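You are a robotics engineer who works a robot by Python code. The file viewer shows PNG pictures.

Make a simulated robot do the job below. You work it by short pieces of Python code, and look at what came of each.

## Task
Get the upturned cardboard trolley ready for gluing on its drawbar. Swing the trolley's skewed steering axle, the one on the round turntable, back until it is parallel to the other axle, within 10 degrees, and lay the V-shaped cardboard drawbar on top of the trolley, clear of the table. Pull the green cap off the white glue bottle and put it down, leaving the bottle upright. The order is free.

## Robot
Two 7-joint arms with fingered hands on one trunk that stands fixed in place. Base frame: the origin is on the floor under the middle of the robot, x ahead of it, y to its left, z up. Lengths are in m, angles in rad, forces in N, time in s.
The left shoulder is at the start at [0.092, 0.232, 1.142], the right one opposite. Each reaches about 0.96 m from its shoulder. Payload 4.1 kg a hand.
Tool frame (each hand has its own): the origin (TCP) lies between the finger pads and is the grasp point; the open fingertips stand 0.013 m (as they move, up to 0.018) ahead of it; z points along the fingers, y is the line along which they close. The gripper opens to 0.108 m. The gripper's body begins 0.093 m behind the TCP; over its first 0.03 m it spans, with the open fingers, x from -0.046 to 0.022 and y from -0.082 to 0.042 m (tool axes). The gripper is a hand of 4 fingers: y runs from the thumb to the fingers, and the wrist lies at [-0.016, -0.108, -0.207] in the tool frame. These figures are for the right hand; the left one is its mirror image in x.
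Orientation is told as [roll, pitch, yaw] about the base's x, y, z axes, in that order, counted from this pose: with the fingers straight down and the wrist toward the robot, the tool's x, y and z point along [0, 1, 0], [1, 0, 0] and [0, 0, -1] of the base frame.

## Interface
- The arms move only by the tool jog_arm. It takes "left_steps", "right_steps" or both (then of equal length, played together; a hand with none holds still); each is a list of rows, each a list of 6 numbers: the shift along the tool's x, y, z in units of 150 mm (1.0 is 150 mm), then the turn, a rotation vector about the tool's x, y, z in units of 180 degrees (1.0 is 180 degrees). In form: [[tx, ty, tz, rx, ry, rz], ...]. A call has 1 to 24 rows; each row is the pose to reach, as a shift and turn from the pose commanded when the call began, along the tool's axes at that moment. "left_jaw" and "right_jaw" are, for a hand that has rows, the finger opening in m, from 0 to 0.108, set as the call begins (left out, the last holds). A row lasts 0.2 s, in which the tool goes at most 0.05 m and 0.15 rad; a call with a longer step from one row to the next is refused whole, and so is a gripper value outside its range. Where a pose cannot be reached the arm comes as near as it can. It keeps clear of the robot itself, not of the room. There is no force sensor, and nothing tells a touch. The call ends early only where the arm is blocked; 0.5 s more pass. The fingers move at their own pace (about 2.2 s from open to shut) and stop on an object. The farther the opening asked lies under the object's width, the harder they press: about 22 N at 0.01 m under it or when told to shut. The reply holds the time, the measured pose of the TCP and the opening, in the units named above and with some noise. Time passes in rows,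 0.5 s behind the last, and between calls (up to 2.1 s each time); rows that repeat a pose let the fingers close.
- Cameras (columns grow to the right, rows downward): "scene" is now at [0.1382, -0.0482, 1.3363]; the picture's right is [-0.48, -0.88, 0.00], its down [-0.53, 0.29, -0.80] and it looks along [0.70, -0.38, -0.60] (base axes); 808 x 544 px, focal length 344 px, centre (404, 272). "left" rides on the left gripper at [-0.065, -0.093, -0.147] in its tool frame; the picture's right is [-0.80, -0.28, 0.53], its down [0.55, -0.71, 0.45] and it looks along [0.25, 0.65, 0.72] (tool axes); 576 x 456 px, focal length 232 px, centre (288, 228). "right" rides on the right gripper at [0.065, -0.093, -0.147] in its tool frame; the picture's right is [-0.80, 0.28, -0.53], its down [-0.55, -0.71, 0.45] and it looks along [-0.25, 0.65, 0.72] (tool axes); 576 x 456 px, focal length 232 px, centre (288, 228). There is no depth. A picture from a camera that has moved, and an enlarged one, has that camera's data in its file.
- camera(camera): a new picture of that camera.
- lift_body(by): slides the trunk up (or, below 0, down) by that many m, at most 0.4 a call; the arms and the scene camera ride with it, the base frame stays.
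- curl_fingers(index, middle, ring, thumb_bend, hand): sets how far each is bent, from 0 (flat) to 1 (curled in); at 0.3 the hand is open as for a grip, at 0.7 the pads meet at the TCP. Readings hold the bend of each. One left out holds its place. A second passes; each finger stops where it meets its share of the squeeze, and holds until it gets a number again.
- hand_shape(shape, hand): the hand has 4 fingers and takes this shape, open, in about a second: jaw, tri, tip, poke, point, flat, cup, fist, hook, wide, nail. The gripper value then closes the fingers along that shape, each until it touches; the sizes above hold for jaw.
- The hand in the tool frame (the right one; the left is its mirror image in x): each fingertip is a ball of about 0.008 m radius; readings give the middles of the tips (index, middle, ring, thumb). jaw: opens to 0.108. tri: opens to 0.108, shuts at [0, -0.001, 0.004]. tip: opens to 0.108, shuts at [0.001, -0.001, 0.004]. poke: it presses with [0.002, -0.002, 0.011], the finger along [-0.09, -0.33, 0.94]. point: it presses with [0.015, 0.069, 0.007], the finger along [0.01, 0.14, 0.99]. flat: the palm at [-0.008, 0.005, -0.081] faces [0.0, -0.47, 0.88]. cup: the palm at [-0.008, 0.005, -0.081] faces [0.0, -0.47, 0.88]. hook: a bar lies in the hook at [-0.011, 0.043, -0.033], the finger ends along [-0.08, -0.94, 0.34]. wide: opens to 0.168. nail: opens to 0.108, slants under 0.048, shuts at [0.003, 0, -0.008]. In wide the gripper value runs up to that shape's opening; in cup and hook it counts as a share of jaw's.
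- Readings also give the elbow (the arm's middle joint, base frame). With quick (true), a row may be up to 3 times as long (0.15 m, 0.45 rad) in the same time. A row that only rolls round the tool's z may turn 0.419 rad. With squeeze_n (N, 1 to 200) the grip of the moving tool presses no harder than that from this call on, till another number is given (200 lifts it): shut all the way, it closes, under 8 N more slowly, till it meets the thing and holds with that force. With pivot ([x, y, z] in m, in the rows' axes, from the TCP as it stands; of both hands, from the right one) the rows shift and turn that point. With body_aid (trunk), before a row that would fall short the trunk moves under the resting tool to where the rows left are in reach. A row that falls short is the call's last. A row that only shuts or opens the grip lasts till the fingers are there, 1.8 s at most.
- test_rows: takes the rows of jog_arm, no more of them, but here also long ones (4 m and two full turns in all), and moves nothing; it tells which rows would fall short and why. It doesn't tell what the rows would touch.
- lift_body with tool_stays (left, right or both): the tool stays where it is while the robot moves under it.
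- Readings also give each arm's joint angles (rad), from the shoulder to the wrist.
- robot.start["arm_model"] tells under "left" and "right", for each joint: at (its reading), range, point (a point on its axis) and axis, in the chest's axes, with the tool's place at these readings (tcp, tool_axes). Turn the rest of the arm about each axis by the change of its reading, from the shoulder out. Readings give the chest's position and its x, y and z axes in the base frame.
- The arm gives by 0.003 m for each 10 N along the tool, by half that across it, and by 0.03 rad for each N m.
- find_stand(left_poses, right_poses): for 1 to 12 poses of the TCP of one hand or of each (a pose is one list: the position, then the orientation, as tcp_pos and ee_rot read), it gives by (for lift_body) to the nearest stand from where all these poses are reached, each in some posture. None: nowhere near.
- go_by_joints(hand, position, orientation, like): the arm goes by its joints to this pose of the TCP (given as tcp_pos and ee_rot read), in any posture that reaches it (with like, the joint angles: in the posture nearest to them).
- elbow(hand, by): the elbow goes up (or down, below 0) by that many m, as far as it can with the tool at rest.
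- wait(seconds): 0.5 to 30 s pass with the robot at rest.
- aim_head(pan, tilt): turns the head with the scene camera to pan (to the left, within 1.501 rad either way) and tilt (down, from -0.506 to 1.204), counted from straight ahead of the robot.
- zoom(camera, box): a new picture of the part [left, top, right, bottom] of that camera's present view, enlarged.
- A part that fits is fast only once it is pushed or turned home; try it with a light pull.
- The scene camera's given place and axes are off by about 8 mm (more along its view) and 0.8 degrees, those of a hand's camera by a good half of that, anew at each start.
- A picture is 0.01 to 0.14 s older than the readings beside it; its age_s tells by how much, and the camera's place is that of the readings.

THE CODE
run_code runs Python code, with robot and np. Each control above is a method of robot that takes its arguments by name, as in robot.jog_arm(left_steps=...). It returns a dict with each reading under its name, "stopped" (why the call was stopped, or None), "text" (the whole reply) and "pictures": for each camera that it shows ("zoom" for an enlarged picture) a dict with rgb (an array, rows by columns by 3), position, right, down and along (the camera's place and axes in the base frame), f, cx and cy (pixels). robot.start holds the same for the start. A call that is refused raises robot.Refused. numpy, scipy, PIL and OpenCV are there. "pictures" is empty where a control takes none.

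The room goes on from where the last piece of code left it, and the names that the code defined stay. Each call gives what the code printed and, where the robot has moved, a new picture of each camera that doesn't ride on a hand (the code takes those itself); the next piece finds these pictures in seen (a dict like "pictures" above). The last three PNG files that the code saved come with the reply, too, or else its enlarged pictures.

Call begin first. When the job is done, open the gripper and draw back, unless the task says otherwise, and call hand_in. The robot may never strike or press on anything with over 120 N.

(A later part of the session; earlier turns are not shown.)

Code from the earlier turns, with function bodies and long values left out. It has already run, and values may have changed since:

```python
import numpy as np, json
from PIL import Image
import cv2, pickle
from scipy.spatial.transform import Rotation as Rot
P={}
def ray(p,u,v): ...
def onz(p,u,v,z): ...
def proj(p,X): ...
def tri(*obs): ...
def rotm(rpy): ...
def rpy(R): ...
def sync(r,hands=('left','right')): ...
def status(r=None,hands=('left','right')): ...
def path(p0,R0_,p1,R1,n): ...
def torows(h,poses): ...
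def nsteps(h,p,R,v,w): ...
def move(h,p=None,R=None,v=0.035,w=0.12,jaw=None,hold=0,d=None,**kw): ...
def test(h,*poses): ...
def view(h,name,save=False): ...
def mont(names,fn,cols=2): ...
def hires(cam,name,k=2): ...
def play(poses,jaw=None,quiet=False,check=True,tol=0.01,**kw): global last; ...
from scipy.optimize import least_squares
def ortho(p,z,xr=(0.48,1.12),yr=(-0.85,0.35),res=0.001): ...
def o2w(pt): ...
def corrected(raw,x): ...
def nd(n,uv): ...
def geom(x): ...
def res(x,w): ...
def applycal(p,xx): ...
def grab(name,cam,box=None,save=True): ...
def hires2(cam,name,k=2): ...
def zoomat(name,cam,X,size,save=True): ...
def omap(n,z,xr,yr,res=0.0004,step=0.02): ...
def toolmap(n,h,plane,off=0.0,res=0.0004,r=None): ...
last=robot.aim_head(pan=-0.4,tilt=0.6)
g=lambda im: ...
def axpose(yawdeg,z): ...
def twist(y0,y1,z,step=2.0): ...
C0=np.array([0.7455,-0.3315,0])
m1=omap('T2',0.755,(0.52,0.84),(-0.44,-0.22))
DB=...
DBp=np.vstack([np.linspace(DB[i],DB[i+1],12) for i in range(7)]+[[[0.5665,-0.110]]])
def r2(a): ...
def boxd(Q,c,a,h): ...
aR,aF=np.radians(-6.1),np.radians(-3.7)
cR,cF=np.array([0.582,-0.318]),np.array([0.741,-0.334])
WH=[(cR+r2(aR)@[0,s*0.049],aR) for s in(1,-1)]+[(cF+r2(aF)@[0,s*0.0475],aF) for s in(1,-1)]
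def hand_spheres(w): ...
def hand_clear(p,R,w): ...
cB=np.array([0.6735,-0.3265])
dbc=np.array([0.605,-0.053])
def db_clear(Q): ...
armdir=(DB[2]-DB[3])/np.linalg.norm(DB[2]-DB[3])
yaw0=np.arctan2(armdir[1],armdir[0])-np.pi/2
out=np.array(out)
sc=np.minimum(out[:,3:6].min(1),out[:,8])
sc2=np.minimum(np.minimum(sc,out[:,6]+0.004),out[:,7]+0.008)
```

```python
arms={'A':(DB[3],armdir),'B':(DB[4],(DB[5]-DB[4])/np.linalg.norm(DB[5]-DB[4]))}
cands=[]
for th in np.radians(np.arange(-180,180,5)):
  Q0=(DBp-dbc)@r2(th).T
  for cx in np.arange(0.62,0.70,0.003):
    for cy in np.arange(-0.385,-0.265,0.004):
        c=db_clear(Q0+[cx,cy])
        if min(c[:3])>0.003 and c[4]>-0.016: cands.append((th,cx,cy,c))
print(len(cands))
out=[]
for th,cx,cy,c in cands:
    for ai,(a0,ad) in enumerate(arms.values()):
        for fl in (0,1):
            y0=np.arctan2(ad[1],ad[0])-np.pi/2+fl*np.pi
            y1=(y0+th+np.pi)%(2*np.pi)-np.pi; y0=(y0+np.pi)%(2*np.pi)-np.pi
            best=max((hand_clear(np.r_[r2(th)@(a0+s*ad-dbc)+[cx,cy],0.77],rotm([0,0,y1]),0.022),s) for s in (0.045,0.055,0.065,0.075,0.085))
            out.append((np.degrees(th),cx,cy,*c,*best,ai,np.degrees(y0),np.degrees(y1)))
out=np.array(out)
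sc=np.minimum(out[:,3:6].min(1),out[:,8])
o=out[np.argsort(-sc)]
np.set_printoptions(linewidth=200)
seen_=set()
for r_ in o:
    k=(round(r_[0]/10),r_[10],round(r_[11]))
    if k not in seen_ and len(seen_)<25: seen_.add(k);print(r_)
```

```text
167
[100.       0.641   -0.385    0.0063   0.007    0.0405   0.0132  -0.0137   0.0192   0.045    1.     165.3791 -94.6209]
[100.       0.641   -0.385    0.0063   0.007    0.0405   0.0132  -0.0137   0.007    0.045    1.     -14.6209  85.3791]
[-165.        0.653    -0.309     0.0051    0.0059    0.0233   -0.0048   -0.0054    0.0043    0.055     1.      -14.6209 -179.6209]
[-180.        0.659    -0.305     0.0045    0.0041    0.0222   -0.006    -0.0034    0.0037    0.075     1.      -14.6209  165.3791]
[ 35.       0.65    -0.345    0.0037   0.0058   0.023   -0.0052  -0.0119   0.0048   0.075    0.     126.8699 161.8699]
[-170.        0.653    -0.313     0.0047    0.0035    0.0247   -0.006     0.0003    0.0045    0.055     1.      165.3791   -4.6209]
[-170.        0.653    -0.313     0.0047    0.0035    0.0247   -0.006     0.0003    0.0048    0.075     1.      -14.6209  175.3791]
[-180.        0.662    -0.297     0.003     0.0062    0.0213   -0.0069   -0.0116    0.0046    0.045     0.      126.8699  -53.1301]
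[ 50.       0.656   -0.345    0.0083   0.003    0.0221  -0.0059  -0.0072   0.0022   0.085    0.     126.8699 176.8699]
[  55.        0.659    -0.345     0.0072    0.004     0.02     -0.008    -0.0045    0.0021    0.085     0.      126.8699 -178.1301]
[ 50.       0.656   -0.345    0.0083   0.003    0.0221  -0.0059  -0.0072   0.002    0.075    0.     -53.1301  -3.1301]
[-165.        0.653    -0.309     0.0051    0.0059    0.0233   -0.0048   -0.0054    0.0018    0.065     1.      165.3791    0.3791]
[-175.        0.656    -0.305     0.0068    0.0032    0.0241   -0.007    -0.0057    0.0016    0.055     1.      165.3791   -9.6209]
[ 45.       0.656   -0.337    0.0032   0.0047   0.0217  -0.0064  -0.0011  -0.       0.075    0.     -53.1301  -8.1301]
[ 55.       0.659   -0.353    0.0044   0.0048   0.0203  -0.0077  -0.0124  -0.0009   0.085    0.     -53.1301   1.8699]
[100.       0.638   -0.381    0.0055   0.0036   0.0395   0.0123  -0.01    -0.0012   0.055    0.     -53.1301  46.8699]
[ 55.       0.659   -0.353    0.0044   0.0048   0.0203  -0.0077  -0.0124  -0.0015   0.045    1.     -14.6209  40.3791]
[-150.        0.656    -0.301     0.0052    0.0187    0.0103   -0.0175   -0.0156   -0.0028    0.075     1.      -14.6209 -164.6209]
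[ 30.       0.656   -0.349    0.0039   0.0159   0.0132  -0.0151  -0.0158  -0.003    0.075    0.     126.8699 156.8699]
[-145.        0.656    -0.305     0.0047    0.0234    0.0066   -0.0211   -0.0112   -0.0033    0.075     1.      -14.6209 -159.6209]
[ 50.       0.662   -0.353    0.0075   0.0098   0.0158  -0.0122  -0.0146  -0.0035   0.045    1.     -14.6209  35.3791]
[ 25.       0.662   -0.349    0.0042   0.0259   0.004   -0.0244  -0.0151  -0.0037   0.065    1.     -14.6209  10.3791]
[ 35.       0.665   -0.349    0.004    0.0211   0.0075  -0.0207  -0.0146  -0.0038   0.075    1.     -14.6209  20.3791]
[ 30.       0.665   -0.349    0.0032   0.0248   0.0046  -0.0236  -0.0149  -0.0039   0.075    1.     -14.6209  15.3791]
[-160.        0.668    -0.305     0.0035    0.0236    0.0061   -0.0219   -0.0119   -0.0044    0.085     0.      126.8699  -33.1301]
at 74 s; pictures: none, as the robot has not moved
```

```python
def obst(X,rad):
    o=np.full(X.shape[:-1],1.0)
    for c,a in WH:
        q=(X[...,:2]-c)@r2(a)
        d1=np.hypot(q[...,0],X[...,2]-0.81)-0.040;d2=abs(q[...,1])-0.010
        o=np.minimum(o,np.hypot(np.maximum(d1,0),np.maximum(d2,0))+np.minimum(np.maximum(d1,d2),0))
    for c,a in((cR,aR),(cF,aF)):
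        q=abs((X[...,:2]-c)@r2(a))
        d=np.linalg.norm(np.maximum(q-[0.006,0.028],0),axis=-1);o=np.minimum(o,np.hypot(d,np.maximum(X[...,2]-0.813,0)))
        d=np.hypot(q[...,0],X[...,2]-0.81)-0.002;o=np.minimum(o,np.hypot(np.maximum(d,0),np.maximum(q[...,1]-0.066,0)))
    d=np.linalg.norm(X[...,:2]-[0.7455,-0.336],axis=-1)-0.037
    o=np.minimum(o,np.hypot(np.maximum(d,0),np.maximum(X[...,2]-0.767,0)))
    return (o-rad).min(-1)
from scipy.ndimage import maximum_filter
TH=np.radians(np.arange(16,62,3));PX=np.arange(0.645,0.705,0.002);PY=np.arange(-0.35,-0.28,0.002);ZS=np.arange(0.774,0.875,0.006)
G=np.stack(np.meshgrid(PX,PY,indexing='ij'),-1)
RES={}
for s in (0.06,0.07,0.08):
    g0=np.r_[DB[3]+s*armdir,0.764];Rg=rotm([0,0,yaw0])
    D3=np.vstack([np.c_[DBp[::2],np.full(len(DBp[::2]),z)] for z in(0.751,0.758,0.765)]+[[[0.5665,-0.110,0.76]]])
    Dl=(D3-g0)@Rg
    C=np.zeros((len(ZS),len(TH),len(PX),len(PY)));Ed=np.zeros(C.shape[1:]);Di=Ed.copy()
    for k,z in enumerate(ZS):
        S=hand_spheres(0.006 if k>0 else 0.02); S2=hand_spheres(0.02)
        pts=np.vstack([S[:,:3],Dl]);rad=np.r_[S[:,3],np.full(len(Dl),0.003)]
        for j,th in enumerate(TH):
            R=rotm([0,0,yaw0+th]);X=np.concatenate([G,np.full(G.shape[:2]+(1,),z)],-1)[:,:,None,:]+pts@R.T
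            C[k,j]=obst(X,rad)
            if k==0:
                Q=X[:,:,len(S):,:2]
                Ed[j]=-(abs((Q-cB)@r2(np.radians(-5.2)))[...,1]-0.077).max(-1)
                Di[j]=np.linalg.norm(Q-[0.7455,-0.335],axis=-1).min(-1)-0.068
    Bv=C.copy()
    for k in range(len(ZS)-2,-1,-1): Bv[k]=np.minimum(C[k],maximum_filter(Bv[k+1],size=3,mode='nearest'))
    RES[s]=(C,Bv,Ed,Di)
    for nm,mask in (('any',Ed>-0.003),('flat',(Ed>-0.003)&(Di>0))):
        v=np.where(mask,Bv[0],-1);i=np.unravel_index(v.argmax(),v.shape)
        print(s,nm,v[i],np.degrees(TH[i[0]]),PX[i[1]],PY[i[2]],'final clr',C[0][i],Ed[i],Di[i],'straight',C[(slice(None),)+i].min())
```

```text
0.06 any 0.0015519605467777288 49.0 0.677 -0.32599999999999996 final clr 0.0015519605467777288 0.0053474881816574366 0.0009828560917068963 straight 0.0015519605467777288
0.06 flat 0.0015519605467777288 49.0 0.677 -0.32599999999999996 final clr 0.0015519605467777288 0.0053474881816574366 0.0009828560917068963 straight 0.0015519605467777288
0.07 any 0.0023092454961757157 46.0 0.677 -0.32199999999999995 final clr 0.0023092454961757157 -0.00040973209610697947 0.0017226648945664058 straight 0.0023092454961757157
0.07 flat 0.0023092454961757157 46.0 0.677 -0.32199999999999995 final clr 0.0023092454961757157 -0.00040973209610697947 0.0017226648945664058 straight 0.0023092454961757157
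0.08 any 0.0016288126239994878 43.0 0.679 -0.31399999999999995 final clr 0.0016288126239994878 -0.0017415682549229566 0.0011644638915382227 straight 0.0008941403055604431
0.08 flat 0.0016288126239994878 43.0 0.679 -0.31399999999999995 final clr 0.0016288126239994878 -0.0017415682549229566 0.0011644638915382227 straight 0.0008941403055604431
at 74 s; pictures: none, as the robot has not moved
```

```python
ims=[]
for sh in ('tri','tip'):
    last=robot.hand_shape(shape=sh,hand='right'); print(sh,last['right_fingertips'],last['right_bend'])
    move('right',jaw=0.025,hold=1,quiet=True); print(sh,last['right_fingertips'],last['right_bend'],last['right_grip_width'])
    zoomat('c','right',np.array(last['right_tcp_pos'])+[0,0,0.03],0.25,save=False); ims.append(P['c']['rgb'])
    zoomat('c','scene',np.array(last['right_tcp_pos'])+[0,0,0.03],0.25,save=False); ims.append(P['c']['rgb'])
mont([g(i) for i in ims],'a.png')
```

```text
tri [[0.0098, 0.0606, 0.0043], [-0.0097, 0.0615, 0.0046], [-0.0267, -0.0078, -0.0564], [-0.0072, -0.0609, 0.002]] [0.3, 0.31, 0.94, 0.17]
tri [[0.009, 0.0193, 0.004], [-0.0091, 0.0189, 0.0044], [-0.0273, -0.008, -0.0603], [-0.0009, -0.0204, 0.0029]] [0.61, 0.62, 0.95, 0.6] 0.026
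tip [[0.0007, 0.0608, 0.0033], [-0.0099, -0.0049, -0.0469], [-0.0273, -0.008, -0.0603], [-0.0068, -0.0593, 0.0028]] [0.3, 0.91, 0.95, 0.31]
tip [[-0.0001, 0.0191, 0.0046], [-0.0095, -0.0042, -0.0507], [-0.0267, -0.0071, -0.0599], [-0.0008, -0.0211, 0.0031]] [0.61, 0.93, 0.95, 0.6] 0.0248
at 81 s; pictures: scene, a.png
```

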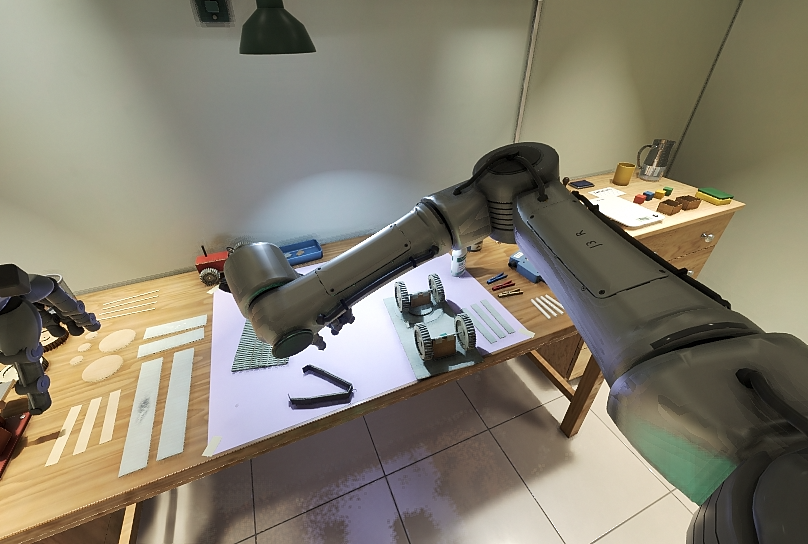

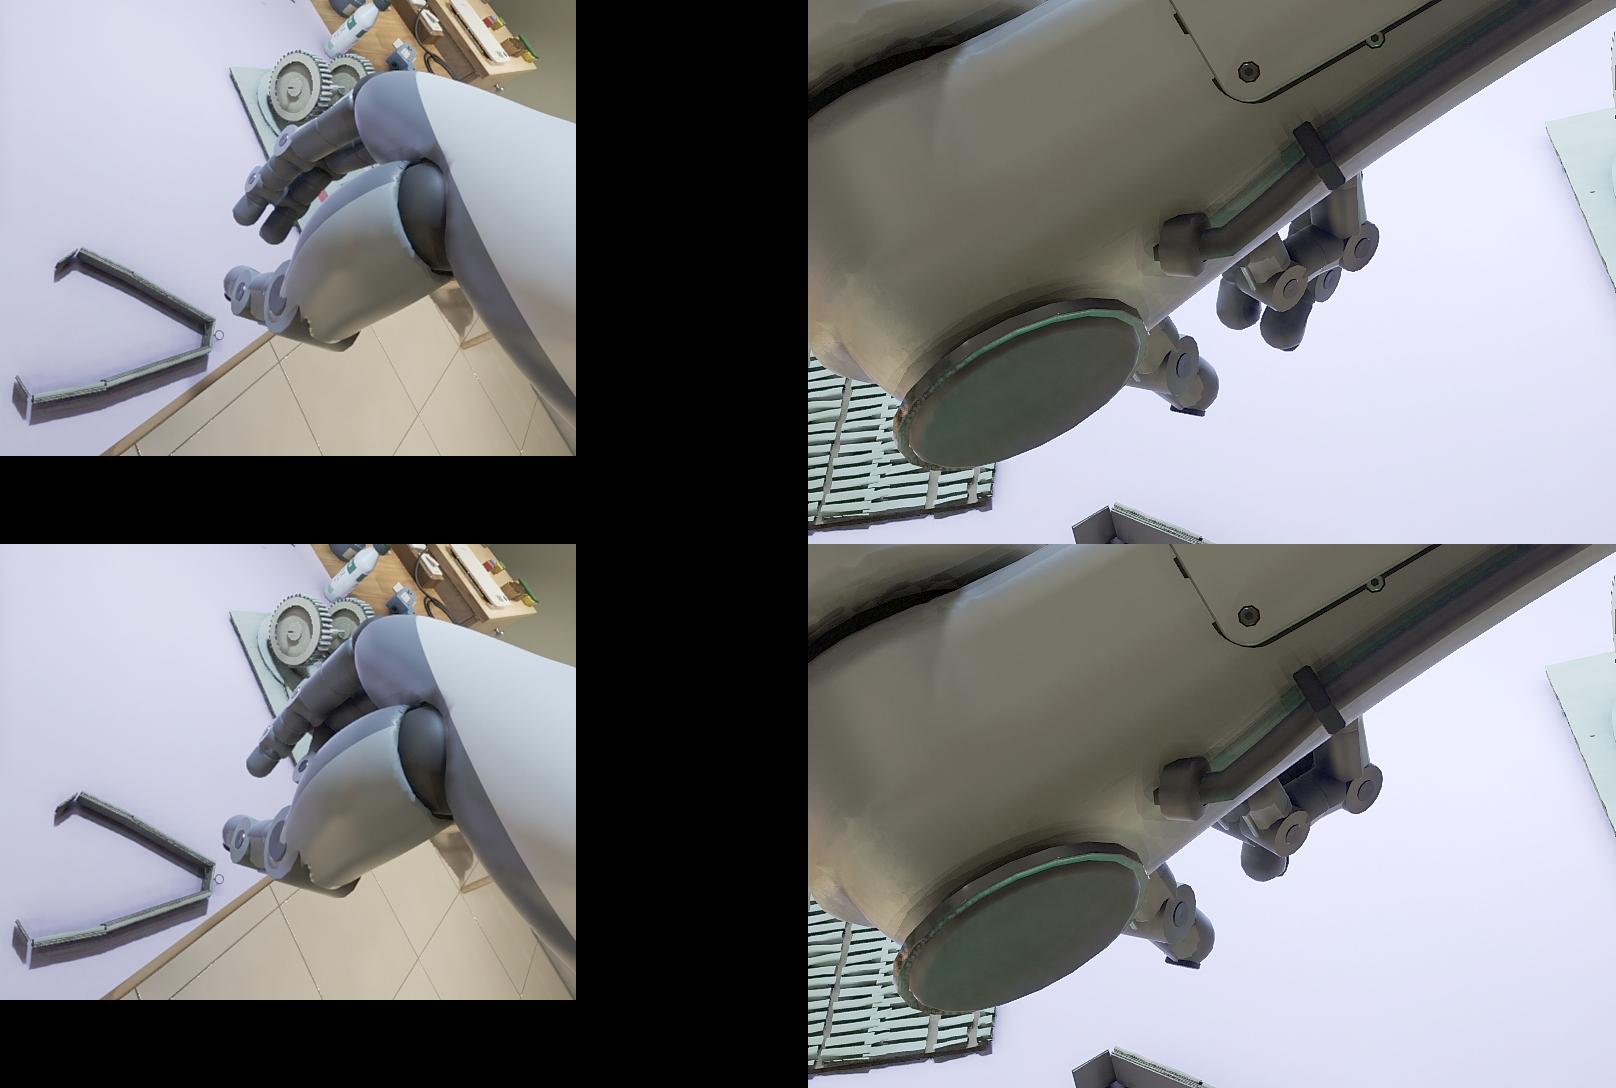

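```python
def ontool(n,u,v,h,xoff):
    o,d=ray(n,u,v);t=np.array(last[h+'_tcp_pos']);R=rotm(last[h+'_ee_rot']);ol=R.T@(o-t);dl=R.T@d
    return ol+dl*(xoff-ol[0])/dl[0]
print(ontool('c',555,249,'right',-0.038),ontool('c',483,290,'right',-0.036))
last=robot.hand_shape(shape='tri',hand='right'); move('right',jaw=0.025,hold=1,quiet=True)
def hand_spheres(w):
    k=(w-0.035)/2; S=[]
    for x0,x1 in((0.009,0.014),(-0.009,-0.009)):
        ch=np.array([(x0,0.026+k,0.004),(x1,0.037+k*.85,-0.009),(x1,0.044+k*.5,-0.035),(x1,0.033,-0.085)])
        for i in range(3): S+=[np.r_[q,0.009] for q in np.linspace(ch[i],ch[i+1],5)]
    ch=np.array([(-0.027,-0.008,-0.06),(-0.028,-0.003,-0.038),(-0.03,0.024,-0.04),(-0.03,0.03,-0.085)])
    for i in range(3): S+=[np.r_[q,0.009] for q in np.linspace(ch[i],ch[i+1],4)]
    ch=np.array([(-0.001,-0.026-k,0.003,.009),(0,-0.036-k*.8,-0.021,.011),(0.003,-0.042-k*.45,-0.056,.015),(0.005,-0.03,-0.09,.019)])
    for i in range(3): S+=list(np.linspace(ch[i],ch[i+1],5))
    for xx in(-0.035,-0.012,0.01):
        for yy,zz in((0.03,-0.092),(0,-0.102),(-0.03,-0.118),(-0.06,-0.13)): S.append([xx,yy,zz,0.016])
    return np.array(S)
RES={}
for s in (0.055,0.065,0.075):
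    g0=np.r_[DB[3]+s*armdir,0.764];Rg=rotm([0,0,yaw0])
    Dl=(D3-g0)@Rg
    C=np.zeros((len(ZS),len(TH),len(PX),len(PY)));Ed=np.zeros(C.shape[1:]);Di=Ed.copy()
    for k,z in enumerate(ZS):
        S=hand_spheres(0.006 if k>0 else 0.02)
        pts=np.vstack([S[:,:3],Dl]);rad=np.r_[S[:,3],np.full(len(Dl),0.003)]
        for j,th in enumerate(TH):
            R=rotm([0,0,yaw0+th]);X=np.concatenate([G,np.full(G.shape[:2]+(1,),z)],-1)[:,:,None,:]+pts@R.T
            C[k,j]=obst(X,rad)
            if k==0:
                Q=X[:,:,len(S):,:2]
                Ed[j]=-(abs((Q-cB)@r2(np.radians(-5.2)))[...,1]-0.077).max(-1)
                Di[j]=np.linalg.norm(Q-[0.7455,-0.335],axis=-1).min(-1)-0.068
    Bv=C.copy()
    for k in range(len(ZS)-2,-1,-1): Bv[k]=np.minimum(C[k],maximum_filter(Bv[k+1],size=3,mode='nearest'))
    RES[s]=(C,Bv,Ed,Di)
    for nm,mask in (('any',Ed>-0.003),('flat',(Ed>-0.003)&(Di>0))):
        v=np.where(mask,Bv[0],-1);i=np.unravel_index(v.argmax(),v.shape)
        print(s,nm,np.round([v[i],np.degrees(TH[i[0]]),PX[i[1]],PY[i[2]],C[0][i],Ed[i],Di[i],C[(slice(None),)+i].min()],4))
```

```text
[-0.038   0.0272 -0.0347] [-0.036  -0.0053 -0.0443]
0.055 any [ 0.0013 52.      0.679  -0.328   0.0013  0.0085 -0.0012  0.0013]
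0.055 flat [ 0.0007 52.      0.677  -0.328   0.0007  0.0083  0.0008  0.0007]
0.065 any [ 0.002  46.      0.677  -0.324   0.002   0.0026  0.0015  0.002 ]
0.065 flat [ 0.002  46.      0.677  -0.324   0.002   0.0026  0.0015  0.002 ]
0.075 any [ 0.0028 43.      0.679  -0.32    0.0028 -0.0027  0.0001  0.0028]
0.075 flat [ 0.0028 43.      0.679  -0.32    0.0028 -0.0027  0.0001  0.0028]
at 84 s; pictures: scene
```

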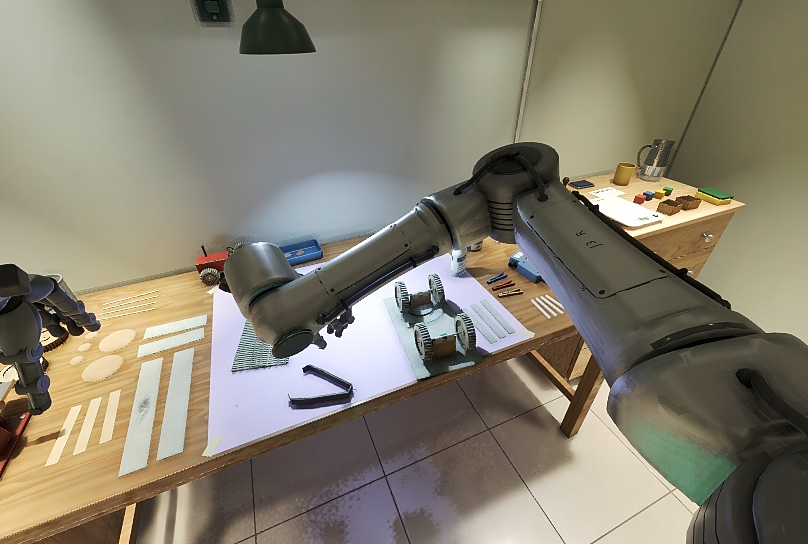

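```python
def report(s,thd,p,w=0.014,Dl_=None):
    g0=np.r_[DB[3]+s*armdir,0.764];Dl=(D3-g0)@Rg if Dl_ is None else Dl_
    R=rotm([0,0,yaw0+np.radians(thd)]);S=hand_spheres(w)
    for nm,pts,rad in(('hand',S[:,:3],S[:,3]),('bar',Dl,np.full(len(Dl),0.003))):
        best=(1,)
        for z in ZS:
            X=np.r_[p,z]+pts@R.T;c=obst(X[:,None,:],rad[:,None]);k=c.argmin()
            if c[k]<best[0]: best=(round(c[k],4),round(z,3),pts[k],X[k])
        print(nm,best)
    return np.r_[p,0.774]+Dl@R.T
Q=report(0.07,45,[0.680,-0.323]);report(0.07,45,[0.682,-0.323]);report(0.07,42,[0.681,-0.324]);
im=omap('T2',0.755,(0.52,0.84),(-0.44,-0.22))
for q in Q: cv2.circle(im,(int((-0.22-q[1])/0.0004),int((0.84-q[0])/0.0004)),5,(255,0,0),-1)
Image.fromarray(im).save('a.png')
```

```text
hand (np.float64(0.0036), np.float64(0.774), array([-0.009 ,  0.0218, -0.0025]), array([ 0.7003, -0.335 ,  0.7765]))
bar (np.float64(0.0044), np.float64(0.852), array([ 0.0234, -0.0783,  0.013 ]), array([ 0.6058, -0.2887,  0.839 ]))
hand (np.float64(0.0022), np.float64(0.774), array([-0.009 ,  0.0186,  0.0008]), array([ 0.6992, -0.3345,  0.7732]))
bar (np.float64(0.0042), np.float64(0.852), array([ 0.0234, -0.0783,  0.013 ]), array([ 0.6078, -0.2887,  0.839 ]))
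hand (np.float64(0.0018), np.float64(0.774), array([-0.03 ,  0.024, -0.04 ]), array([ 0.6988, -0.3581,  0.814 ]))
bar (np.float64(0.0012), np.float64(0.78), array([ 0.0234, -0.0783, -0.001 ]), array([ 0.6086, -0.2859,  0.781 ]))
at 84 s; pictures: a.png
```

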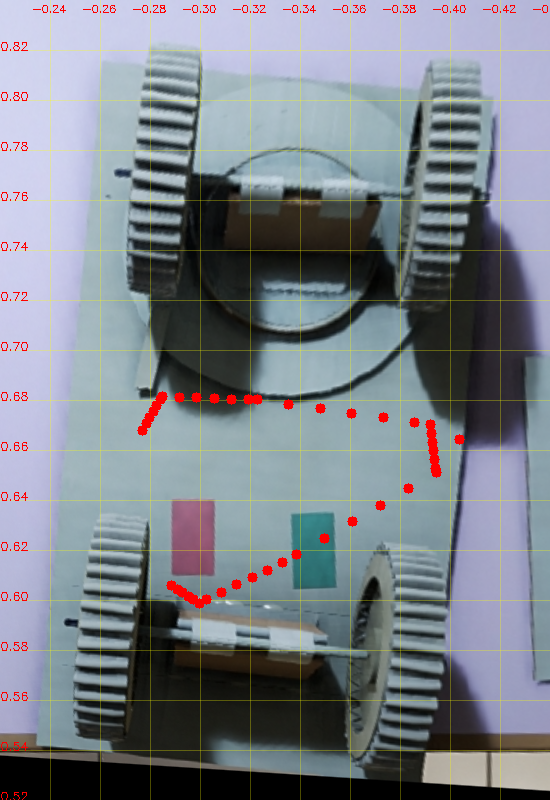

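```python
def meas(h): return np.array(last[h+'_tcp_pos']),rotm(last[h+'_ee_rot'])
def tips(h):
    p,R=meas(h); return p+np.array(last[h+'_fingertips'])@R.T
gp=DB[3]+0.067*armdir; Rg=rotm([0,0,np.radians(-52)])
move('right',np.r_[gp+[0.002,0.001],0.80],Rg,v=0.02,jaw=0.028,hold=1)
move('right',np.r_[gp+[0.002,0.001],0.776],Rg,v=0.008,hold=1)
print(gp,tips('right'))
zoomat('D3','right',np.r_[gp,0.765],0.14,save=False)
zoomat('D4','scene',np.r_[gp,0.765],0.2,save=False)
mont(['D3','D4'],'a.png')
```

```text
right pos [ 0.6346 -0.068   0.8011] err [ 0.  -3.2  1.1] rot [-0.003, 0.006, -0.912] rerr [ 0.003  0.006 -0.004] w 0.0281 
    q [1.48, 0.553, -1.674, 1.84, 1.077, -1.707, 2.56] elb [0.4664, -0.3067, 1.1228]
t 85.4 stopped None chest [0.0051, 0.0017, 1.1175]
right pos [ 0.6349 -0.0666  0.7775] err [ 0.3 -1.8  1.5] rot [-0.001, 0.006, -0.912] rerr [ 0.004  0.004 -0.004] w 0.0281 
    q [1.445, 0.534, -1.693, 1.813, 1.04, -1.688, 2.567] elb [0.4693, -0.3044, 1.1062]
t 86.3 stopped None chest [0.005, 0.0016, 1.1175]
[ 0.6326 -0.0658] [[ 0.6561 -0.0782  0.7735]
 [ 0.6401 -0.0905  0.7736]
 [ 0.6084 -0.0768  0.8373]
 [ 0.6197 -0.0494  0.7751]]
at 86 s; pictures: scene, a.png
```

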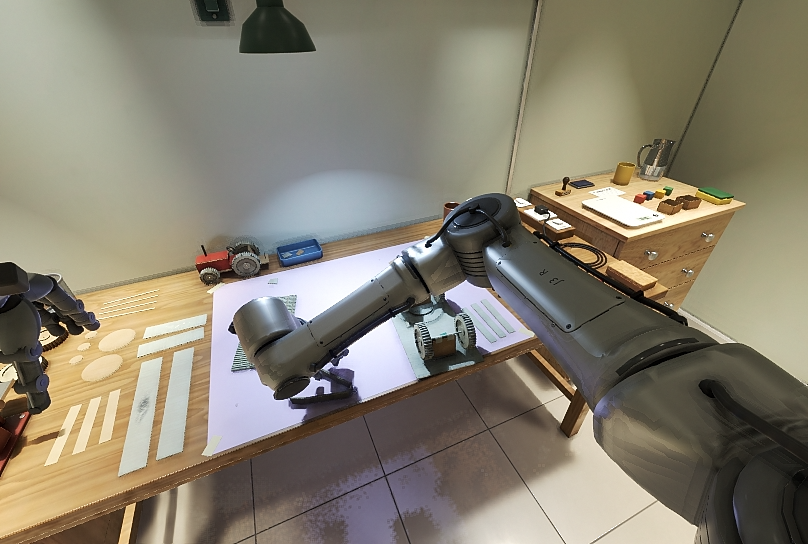

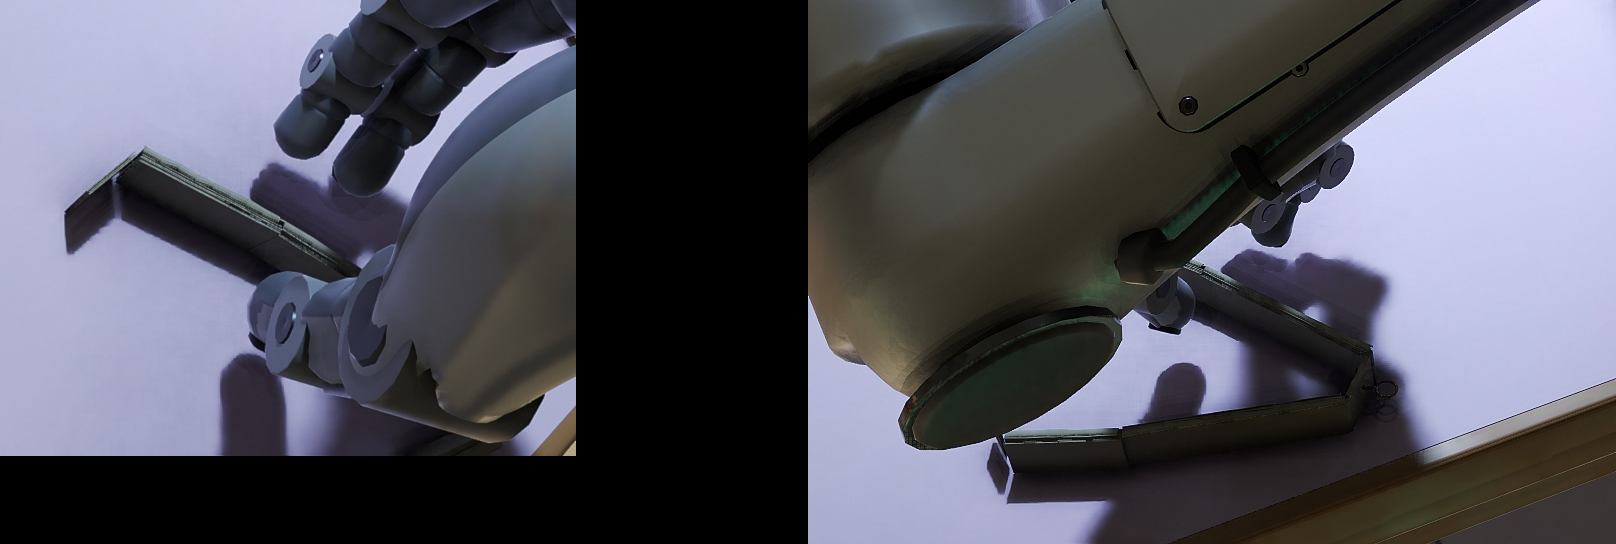

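```python
move('right',np.r_[gp+[0.000,0.002],0.7635],Rg,v=0.005,hold=1)
print(tips('right'))
move('right',jaw=0.0,hold=4,squeeze_n=8)
print(last['right_fingertips'],last['right_bend'])
zoomat('D5','right',np.r_[gp+[-0.015,0.02],0.765],0.2,save=False)
GR=meas('right')
move('right',d=[0,0,0.03],v=0.008,hold=1)
zoomat('D6','right',np.r_[gp+[-0.015,0.02],0.795],0.2,save=False)
zoomat('D7','scene',np.r_[gp,0.795],0.25,save=False)
mont(['D5','D6','D7'],'a.png')
```

```text
right pos [ 0.6337 -0.0645  0.7639] err [ 1.1 -0.7  0.4] rot [-0.001, 0.006, -0.912] rerr [ 0.004  0.004 -0.004] w 0.0281 
    q [1.426, 0.52, -1.703, 1.798, 1.021, -1.679, 2.574] elb [0.4665, -0.3017, 1.0979]
t 87.2 stopped None chest [0.0049, 0.0017, 1.1175]
[[ 0.6549 -0.0761  0.7599]
 [ 0.6389 -0.0884  0.76  ]
 [ 0.6072 -0.0747  0.8237]
 [ 0.6185 -0.0473  0.7615]]
right pos [ 0.6334 -0.0643  0.7641] err [ 0.8 -0.5  0.6] rot [-0.001, 0.006, -0.912] rerr [ 0.004  0.004 -0.004] w 0.0 
    q [1.426, 0.52, -1.703, 1.799, 1.021, -1.679, 2.574] elb [0.4665, -0.3017, 1.0979]
t 89.7 stopped None chest [0.0049, 0.0017, 1.1175]
[[0.0096, 0.005, 0.0039], [-0.0085, 0.0047, 0.0036], [-0.0276, -0.0059, -0.0692], [0.0007, -0.0101, 0.003]] [0.7, 0.71, 1.0, 0.68]
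right pos [ 0.6321 -0.0649  0.7946] err [-0.5 -1.1  1.1] rot [-0.001, 0.006, -0.912] rerr [ 0.004  0.004 -0.004] w 0.0 
    q [1.463, 0.543, -1.677, 1.833, 1.061, -1.705, 2.567] elb [0.4678, -0.3053, 1.1173]
t 91.2 stopped None chest [0.0047, 0.0005, 1.1206]
at 91 s; pictures: scene, a.png
```

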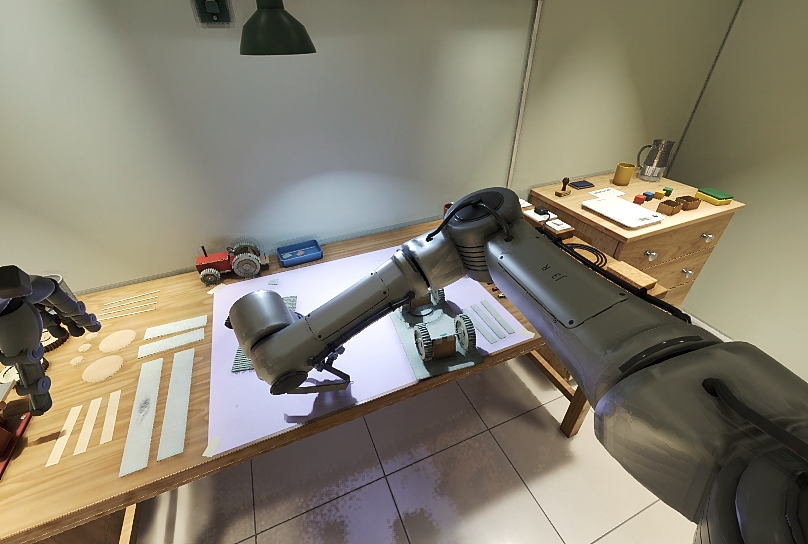

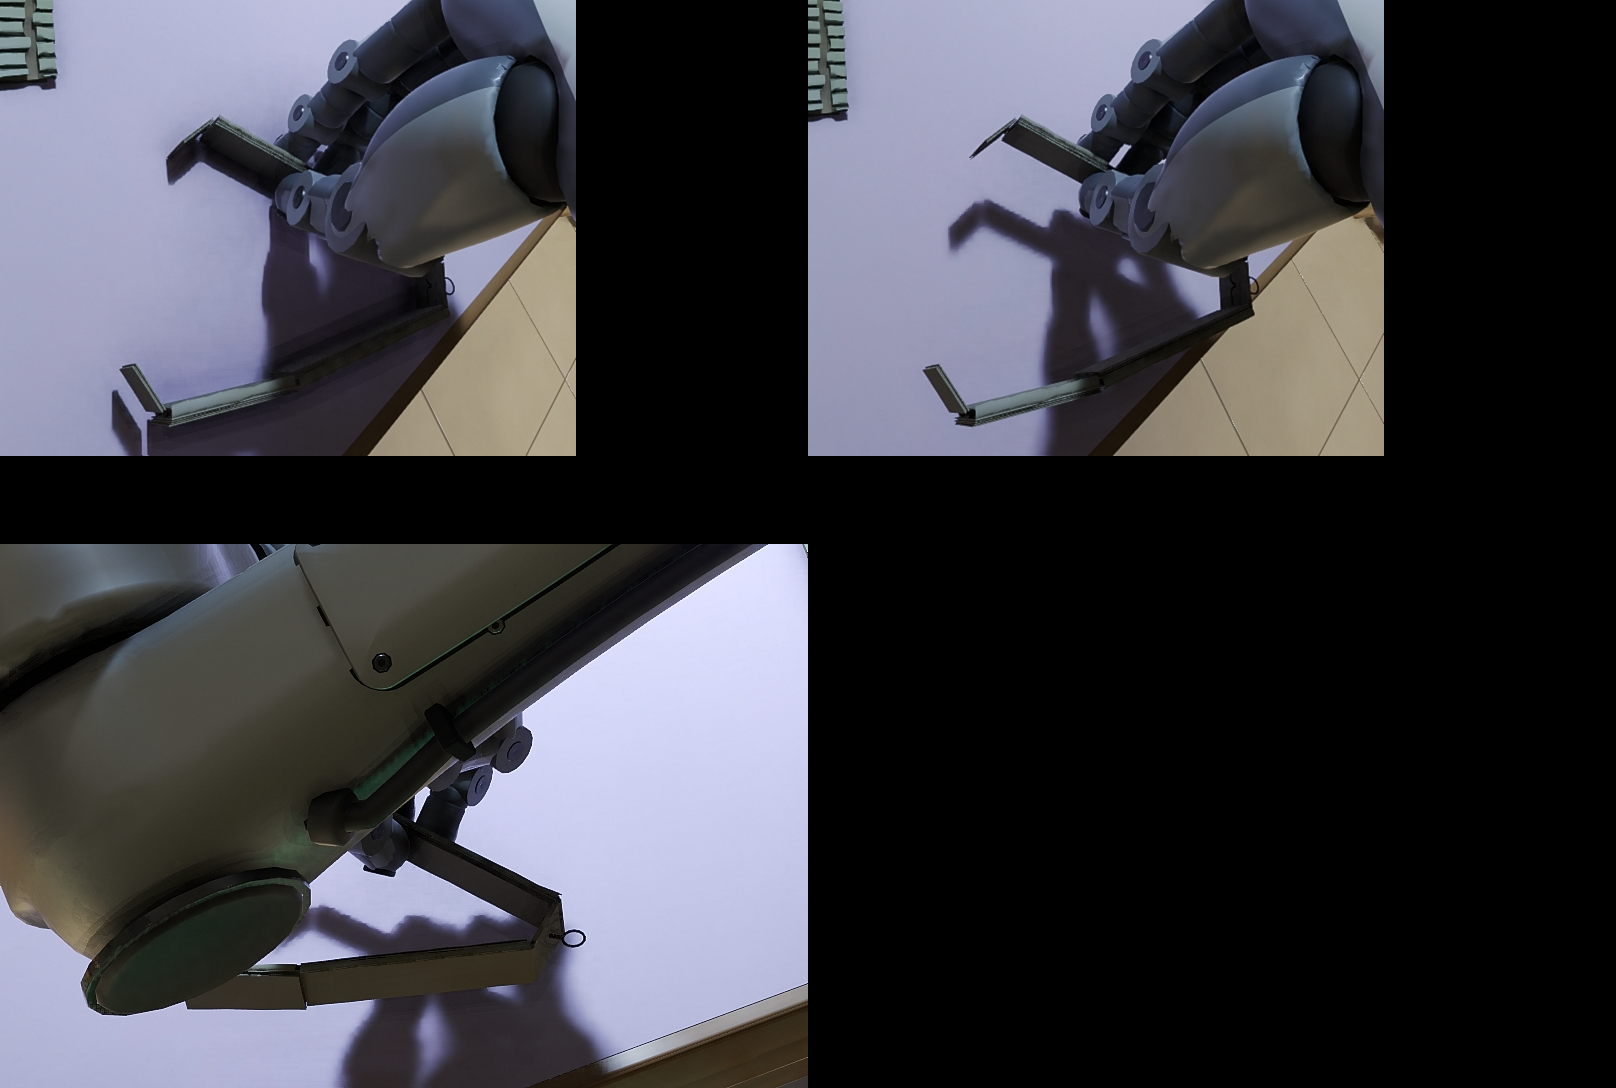

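```python
mp={'A':tri(('D1',207,91),('D2',347,192)),'Bt':tri(('D1',82,340),('D2',218,367)),'ring':tri(('D1',472,261),('D2',617,349)),'apA':tri(('D1',466,232),('D2',603,308)),'Bm':tri(('D1',252,362),('D2',353,391)),'At':tri(('D1',156,131),('D2',303,215))}
for k in mp: print(k,mp[k])
obs=[('A','D6',212,117),('Bt','D6',118,368),('ring','D6',445,286),('Bm','D6',293,386),('At','D6',163,157),('ring','D7',573,394),('apA','D7',559,348),('Bm','D7',299,423)]
c0=np.r_[gp,0.764]
def f(x): 
    Rr=Rot.from_rotvec(x[3:]).as_matrix()
    return np.concatenate([proj(n,c0+x[:3]+Rr@(mp[k][0]-c0))-[u,v] for k,n,u,v in obs])
sol=least_squares(f,[0,0,0.03,0,0,0]);print(sol.x,np.degrees(sol.x[3:]),sol.fun)
p,R=meas('right')
Dw=c0+sol.x[:3]+(D3-c0)@Rot.from_rotvec(sol.x[3:]).as_matrix().T
Dl=(Dw-p)@R
Rtilt=Rot.from_rotvec(sol.x[3:]).as_matrix(); up_l=R.T@Rtilt[:,2]; print('bar up in tool',up_l)
print(Dw[:len(DBp[::2])][::6])
```

```text
A (array([ 0.6643, -0.0385,  0.7681]), array([0.0004, 0.0004]))
Bt (array([0.6093, 0.0137, 0.7673]), array([0.0005, 0.0005]))
ring (array([ 0.5681, -0.1081,  0.7608]), array([0.0002, 0.0002]))
apA (array([ 0.5795, -0.1071,  0.7684]), array([0.0002, 0.0002]))
Bm (array([ 0.5806, -0.0243,  0.7693]), array([0.0003, 0.0003]))
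At (array([ 0.6574, -0.0211,  0.7705]), array([0.0011, 0.0011]))
[-0.0009  0.003   0.0253  0.0142  0.1088 -0.0228] [ 0.8122  6.2341 -1.309 ] [-6.8068  5.7205  4.4917 -0.1813  0.502  -2.3937 -1.4309 -1.2986  8.6171 -4.7924 -2.3491 -2.979  -2.6735  2.4412 -3.0603  3.9193]
bar up in tool [ 0.0753  0.0726 -0.9945]
[[ 0.6576 -0.0204  0.7741]
 [ 0.6612 -0.0355  0.7734]
 [ 0.6327 -0.0609  0.7761]
 [ 0.5761 -0.1016  0.7817]
 [ 0.5615 -0.0893  0.7835]
 [ 0.581  -0.0207  0.7824]
 [ 0.5937  0.014   0.7815]
 [ 0.5636 -0.1053  0.783 ]]
at 91 s; pictures: none, as the robot has not moved
```

```python
move('right',d=[0,0,0.115],v=0.025)
move('right',[0.680,-0.322,0.90],rotm([0,0,np.radians(-7)]),v=0.025,w=0.08,hold=1)
move('left',[0.64,0.0,0.93],rotm([0,0,-0.55]),hold=2)
X=[0.645,-0.335,0.90]
zoomat('E1','right',X,0.22,save=False)
zoomat('E2','scene',X,0.22,save=False)
zoomat('E3','left',X,0.25,save=False)
for n in ('E1','E2','E3'): Image.fromarray(g(P[n]['rgb'])).save(n+'.png')
```

```text
right pos [ 0.6327 -0.0634  0.9073] err [ 0.1  0.4 -1.2] rot [-0.001, 0.006, -0.912] rerr [ 0.004  0.004 -0.004] w 0.0 
    q [1.679, 0.635, -1.614, 1.923, 1.283, -1.751, 2.529] elb [0.4592, -0.3121, 1.2021]
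t 92.7 stopped None chest [0.0048, 0.0013, 1.1152]
right pos [ 0.679  -0.3224  0.9   ] err [-1.  -0.4  0. ] rot [0.002, 0.001, -0.129] rerr [ 0.002  0.001 -0.007] w 0.0004 
    q [1.503, 1.328, -1.737, 2.019, 0.892, -0.934, 1.468] elb [0.315, -0.538, 1.2096]
t 96.4 stopped None chest [0.0048, 0.0, 1.1175]
left pos [0.6383 0.0023 0.9301] err [-1.7  2.3  0.1] rot [0.0, -0.004, -0.547] rerr [-0.002 -0.003  0.003] w 0.108 
    q [1.466, 0.787, -1.237, 1.656, -1.934, 1.066, -2.421] elb [0.4431, 0.3877, 1.1621]
t 98.9 stopped None chest [0.0061, -0.0014, 1.1197]
at 99 s; pictures: scene, E1.png, E2.png, E3.png
```

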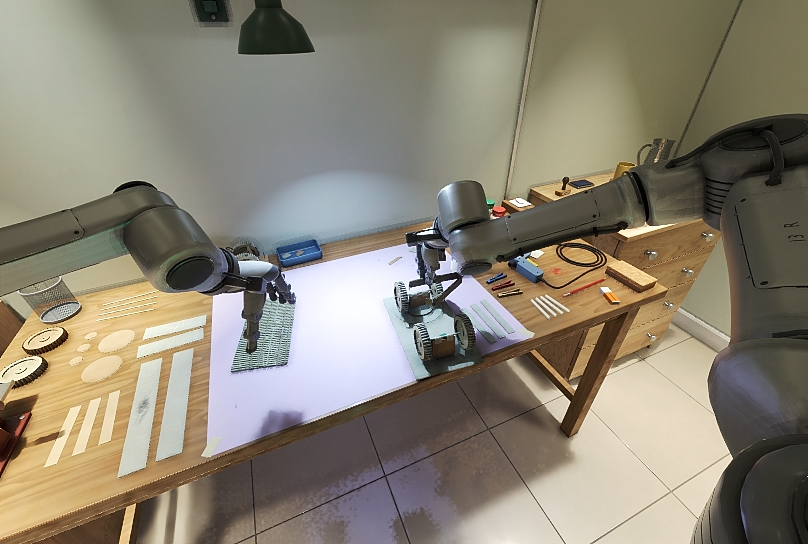

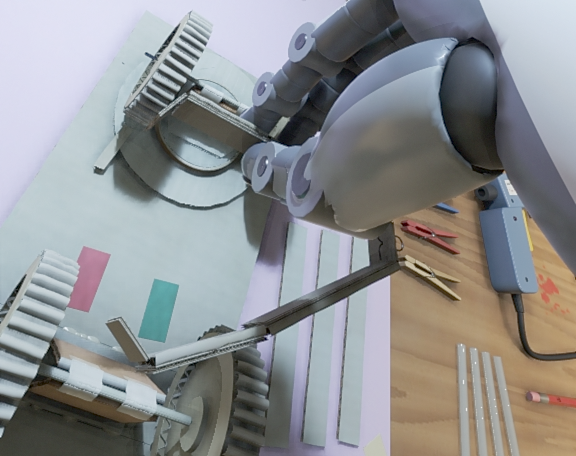

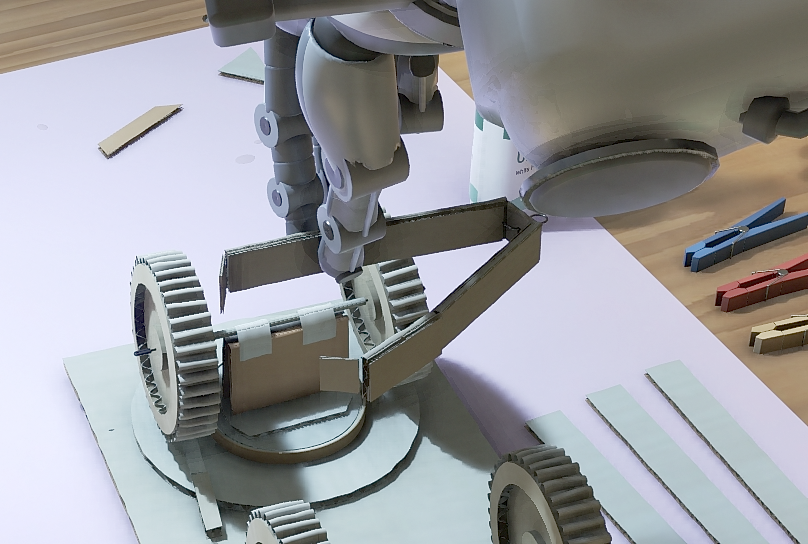

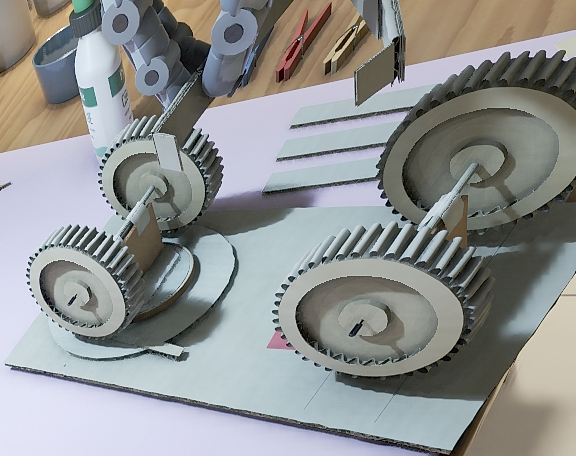

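```python
print('Bt',tri(('E1',108,321),('E2',320,357),('E3',354,73)))
print('A',tri(('E2',226,250),('E3',155,131)))
print('ring',tri(('E1',397,244),('E2',538,218)))
print('Bm',tri(('E1',268,334),('E2',440,314)))
obs=[('Bt','E1',108,321),('Bt','E2',320,357),('Bt','E3',354,73),('A','E2',226,250),('A','E3',155,131),('A','E1',190,90),('ring','E1',397,244),('ring','E2',538,218),('apA','E2',506,198),('Bm','E1',268,334),('Bm','E2',440,314)]
p,R=meas('right')
sol=least_squares(f,np.r_[p-c0,0,0,0.78],loss='soft_l1');print(sol.x,np.degrees(sol.x[3:]),np.round(sol.fun,1))
Rt=Rot.from_rotvec(sol.x[3:]).as_matrix()
Dw=c0+sol.x[:3]+(D3-c0)@Rt.T
Dl=(Dw-p)@R; up_l=R.T@Rt[:,2]; print('up',Rt[:,2],up_l)
ims=[]
for n in ('E1','E2','E3'):
    im=g(P[n]['rgb'])
    for q in Dw: cv2.circle(im,tuple(int(k) for k in proj(n,q)),1,(255,0,0),-1)
    ims.append(im)
mont(ims,'a.png')
print(Dw[:len(DBp[::2])][::6])
```

```text
Bt (array([ 0.6044, -0.2786,  0.9096]), array([0.0011, 0.0018, 0.0008]))
A (array([ 0.6784, -0.2793,  0.9032]), array([0.0014, 0.0014]))
ring (array([ 0.6581, -0.3965,  0.8968]), array([0.0008, 0.0008]))
Bm (array([ 0.6109, -0.3282,  0.9079]), array([0.0006, 0.0006]))
[ 0.0434 -0.2555  0.1349  0.0325  0.073   0.7601] [ 1.8636  4.1803 43.5499] [ 7.5 -0.4 -1.2  6.1  0.5 -0.1 -1.   1.3 -5.8 -1.2  0.4  0.7  1.8 -0.5 -1.4  1.6  0.6  0.   0.7  2.2 -3.2 -0.2]
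up [ 0.0778 -0.003   0.997 ] [ 0.0091  0.0746 -0.9972]
[[ 0.6647 -0.272   0.8869]
 [ 0.6779 -0.2801  0.8858]
 [ 0.6755 -0.3183  0.8859]
 [ 0.6639 -0.3873  0.8866]
 [ 0.6448 -0.389   0.8881]
 [ 0.6104 -0.3266  0.891 ]
 [ 0.595  -0.2929  0.8923]
 [ 0.6576 -0.3988  0.8871]]
at 99 s; pictures: a.png
```

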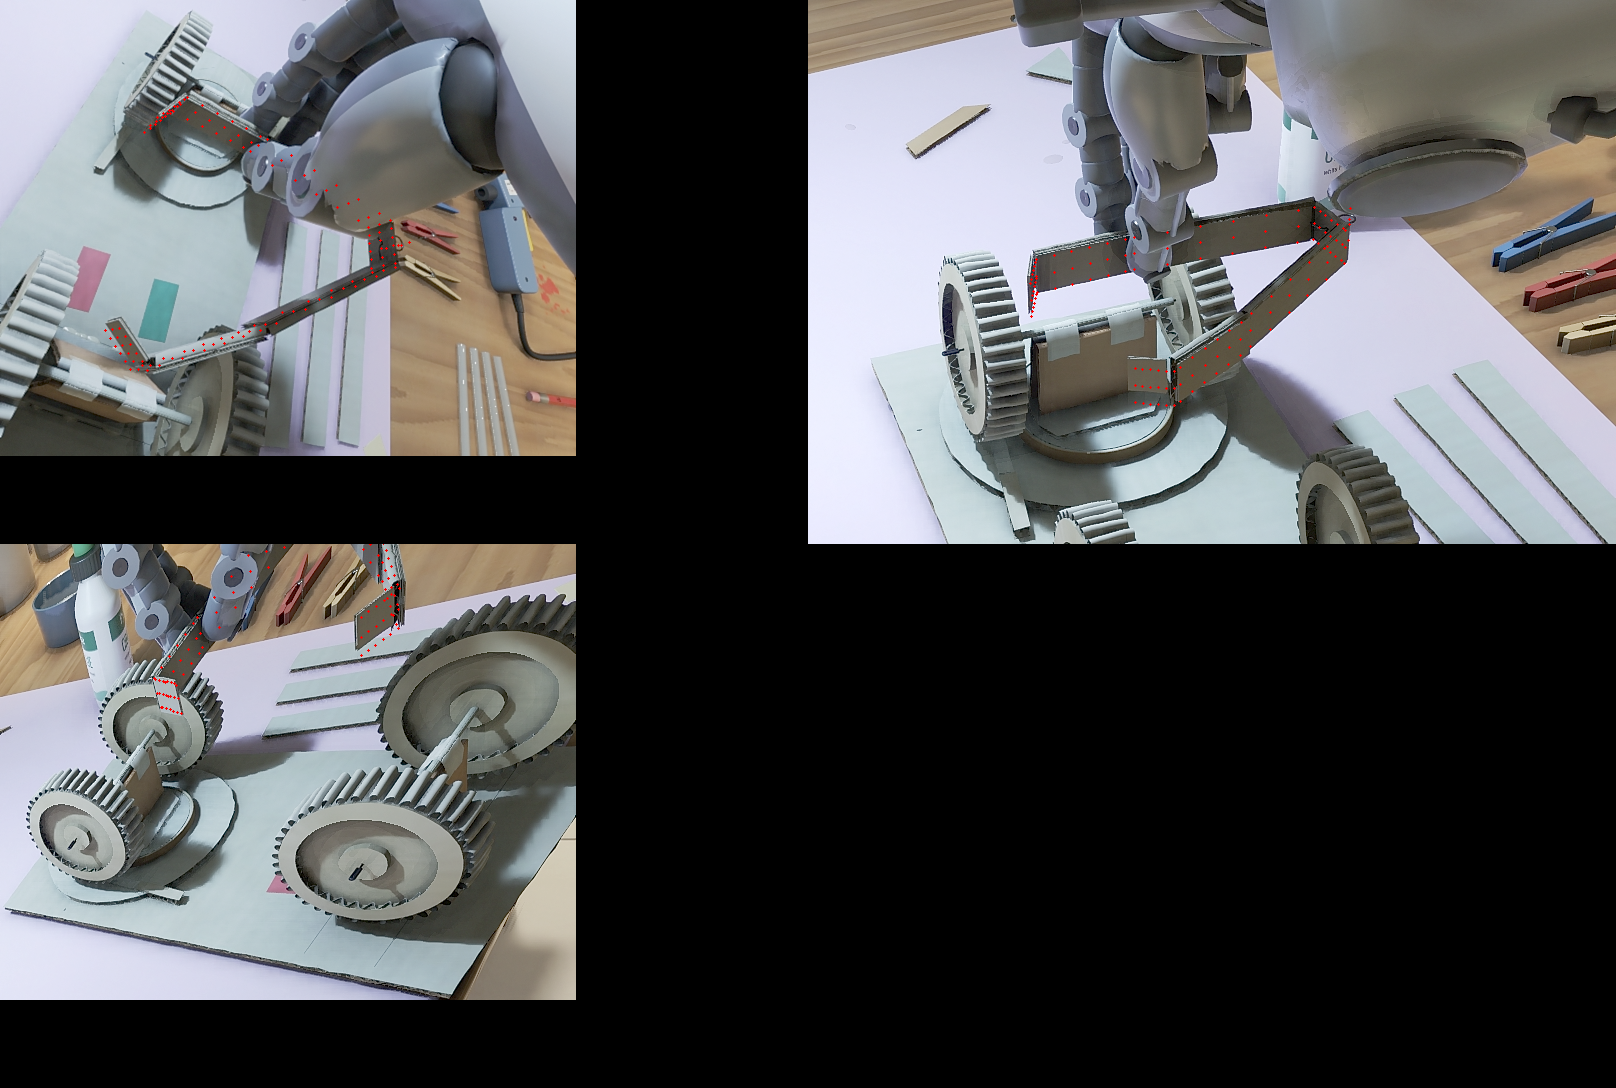

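```python
def Rpl(yd): return rotm([0,-0.07,np.radians(yd)])
S=hand_spheres(0.012)
pts=np.vstack([S[:,:3],Dl]);rad=np.r_[S[:,3],np.full(len(Dl),0.003)]
PX=np.arange(0.672,0.695,0.001);PY=np.arange(-0.34,-0.315,0.001);G=np.stack(np.meshgrid(PX,PY,indexing='ij'),-1)
for yd in (-13,-10,-7,-4,-1,2):
    R=Rpl(yd);c=np.ones(G.shape[:2])
    for z in ZS:
        X=np.concatenate([G,np.full(G.shape[:2]+(1,),z)],-1)[:,:,None,:]+pts@R.T
        c=np.minimum(c,obst(X,rad))
    i=np.unravel_index(c.argmax(),c.shape);Q=X[i][len(S):,:2]
    print(yd,c[i].round(4),G[i],'edge',(-(abs((Q-cB)@r2(np.radians(-5.2)))[...,1]-0.077).max()).round(4),'disc',(np.linalg.norm(Q-[0.7455,-0.335],axis=-1).min()-0.068).round(4),'bottom',(Dl@R.T)[:len(DBp[::2]),2][::6]-0.002)
```

```text
-13 0.0001 [ 0.676 -0.332] edge -0.0043 disc 0.0047 bottom [-0.0155 -0.0155 -0.0152 -0.0146 -0.0144 -0.0148 -0.015  -0.0144]
-10 0.0002 [ 0.677 -0.329] edge -0.0022 disc 0.0044 bottom [-0.0155 -0.0155 -0.0152 -0.0146 -0.0144 -0.0148 -0.015  -0.0144]
-7 0.0016 [ 0.68  -0.326] edge 0.0002 disc 0.0021 bottom [-0.0155 -0.0155 -0.0152 -0.0146 -0.0144 -0.0148 -0.015  -0.0144]
-4 0.0031 [ 0.682 -0.324] edge 0.0018 disc 0.0005 bottom [-0.0155 -0.0155 -0.0152 -0.0146 -0.0144 -0.0148 -0.015  -0.0144]
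-1 0.0027 [ 0.682 -0.326] edge -0.0006 disc -0.0 bottom [-0.0155 -0.0155 -0.0152 -0.0146 -0.0144 -0.0148 -0.015  -0.0144]
2 0.0023 [ 0.682 -0.327] edge -0.0018 disc -0.0005 bottom [-0.0155 -0.0155 -0.0152 -0.0146 -0.0144 -0.0148 -0.015  -0.0144]
at 99 s; pictures: none, as the robot has not moved
```

```python
tp=np.array([0.682,-0.325]);Rp=Rpl(-3)
move('right',np.r_[tp+[0.001,0.0005],0.875],Rp,v=0.01,w=0.04,hold=1)
move('right',np.r_[tp+[0.001,0.0005],0.835],Rp,v=0.006,hold=1)
def look3(X,s=0.22):
    zoomat('E1','right',X,s,save=False);zoomat('E2','scene',X,s,save=False);zoomat('E3','left',X,s+0.03,save=False)
    mont([g(P[n]['rgb']) for n in('E1','E2','E3')],'a.png')
look3([0.645,-0.33,0.82])
```

```text
right pos [ 0.6809 -0.3249  0.8756] err [-2.1 -0.4  0.6] rot [0.001, -0.063, -0.056] rerr [ 0.001  0.007 -0.004] w 0.0006 
    q [1.405, 1.332, -1.73, 2.012, 0.71, -0.846, 1.497] elb [0.3102, -0.5454, 1.1925]
t 100.2 stopped None chest [0.0059, -0.0013, 1.1198]
right pos [ 0.6823 -0.3277  0.8354] err [-0.7 -3.2  0.4] rot [0.0, -0.068, -0.056] rerr [ 0.     0.002 -0.004] w 0.0011 
    q [1.319, 1.293, -1.737, 1.97, 0.592, -0.817, 1.567] elb [0.3182, -0.5444, 1.168]
t 102.3 stopped None chest [0.0045, -0.001, 1.1215]
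at 102 s; pictures: scene, a.png
```

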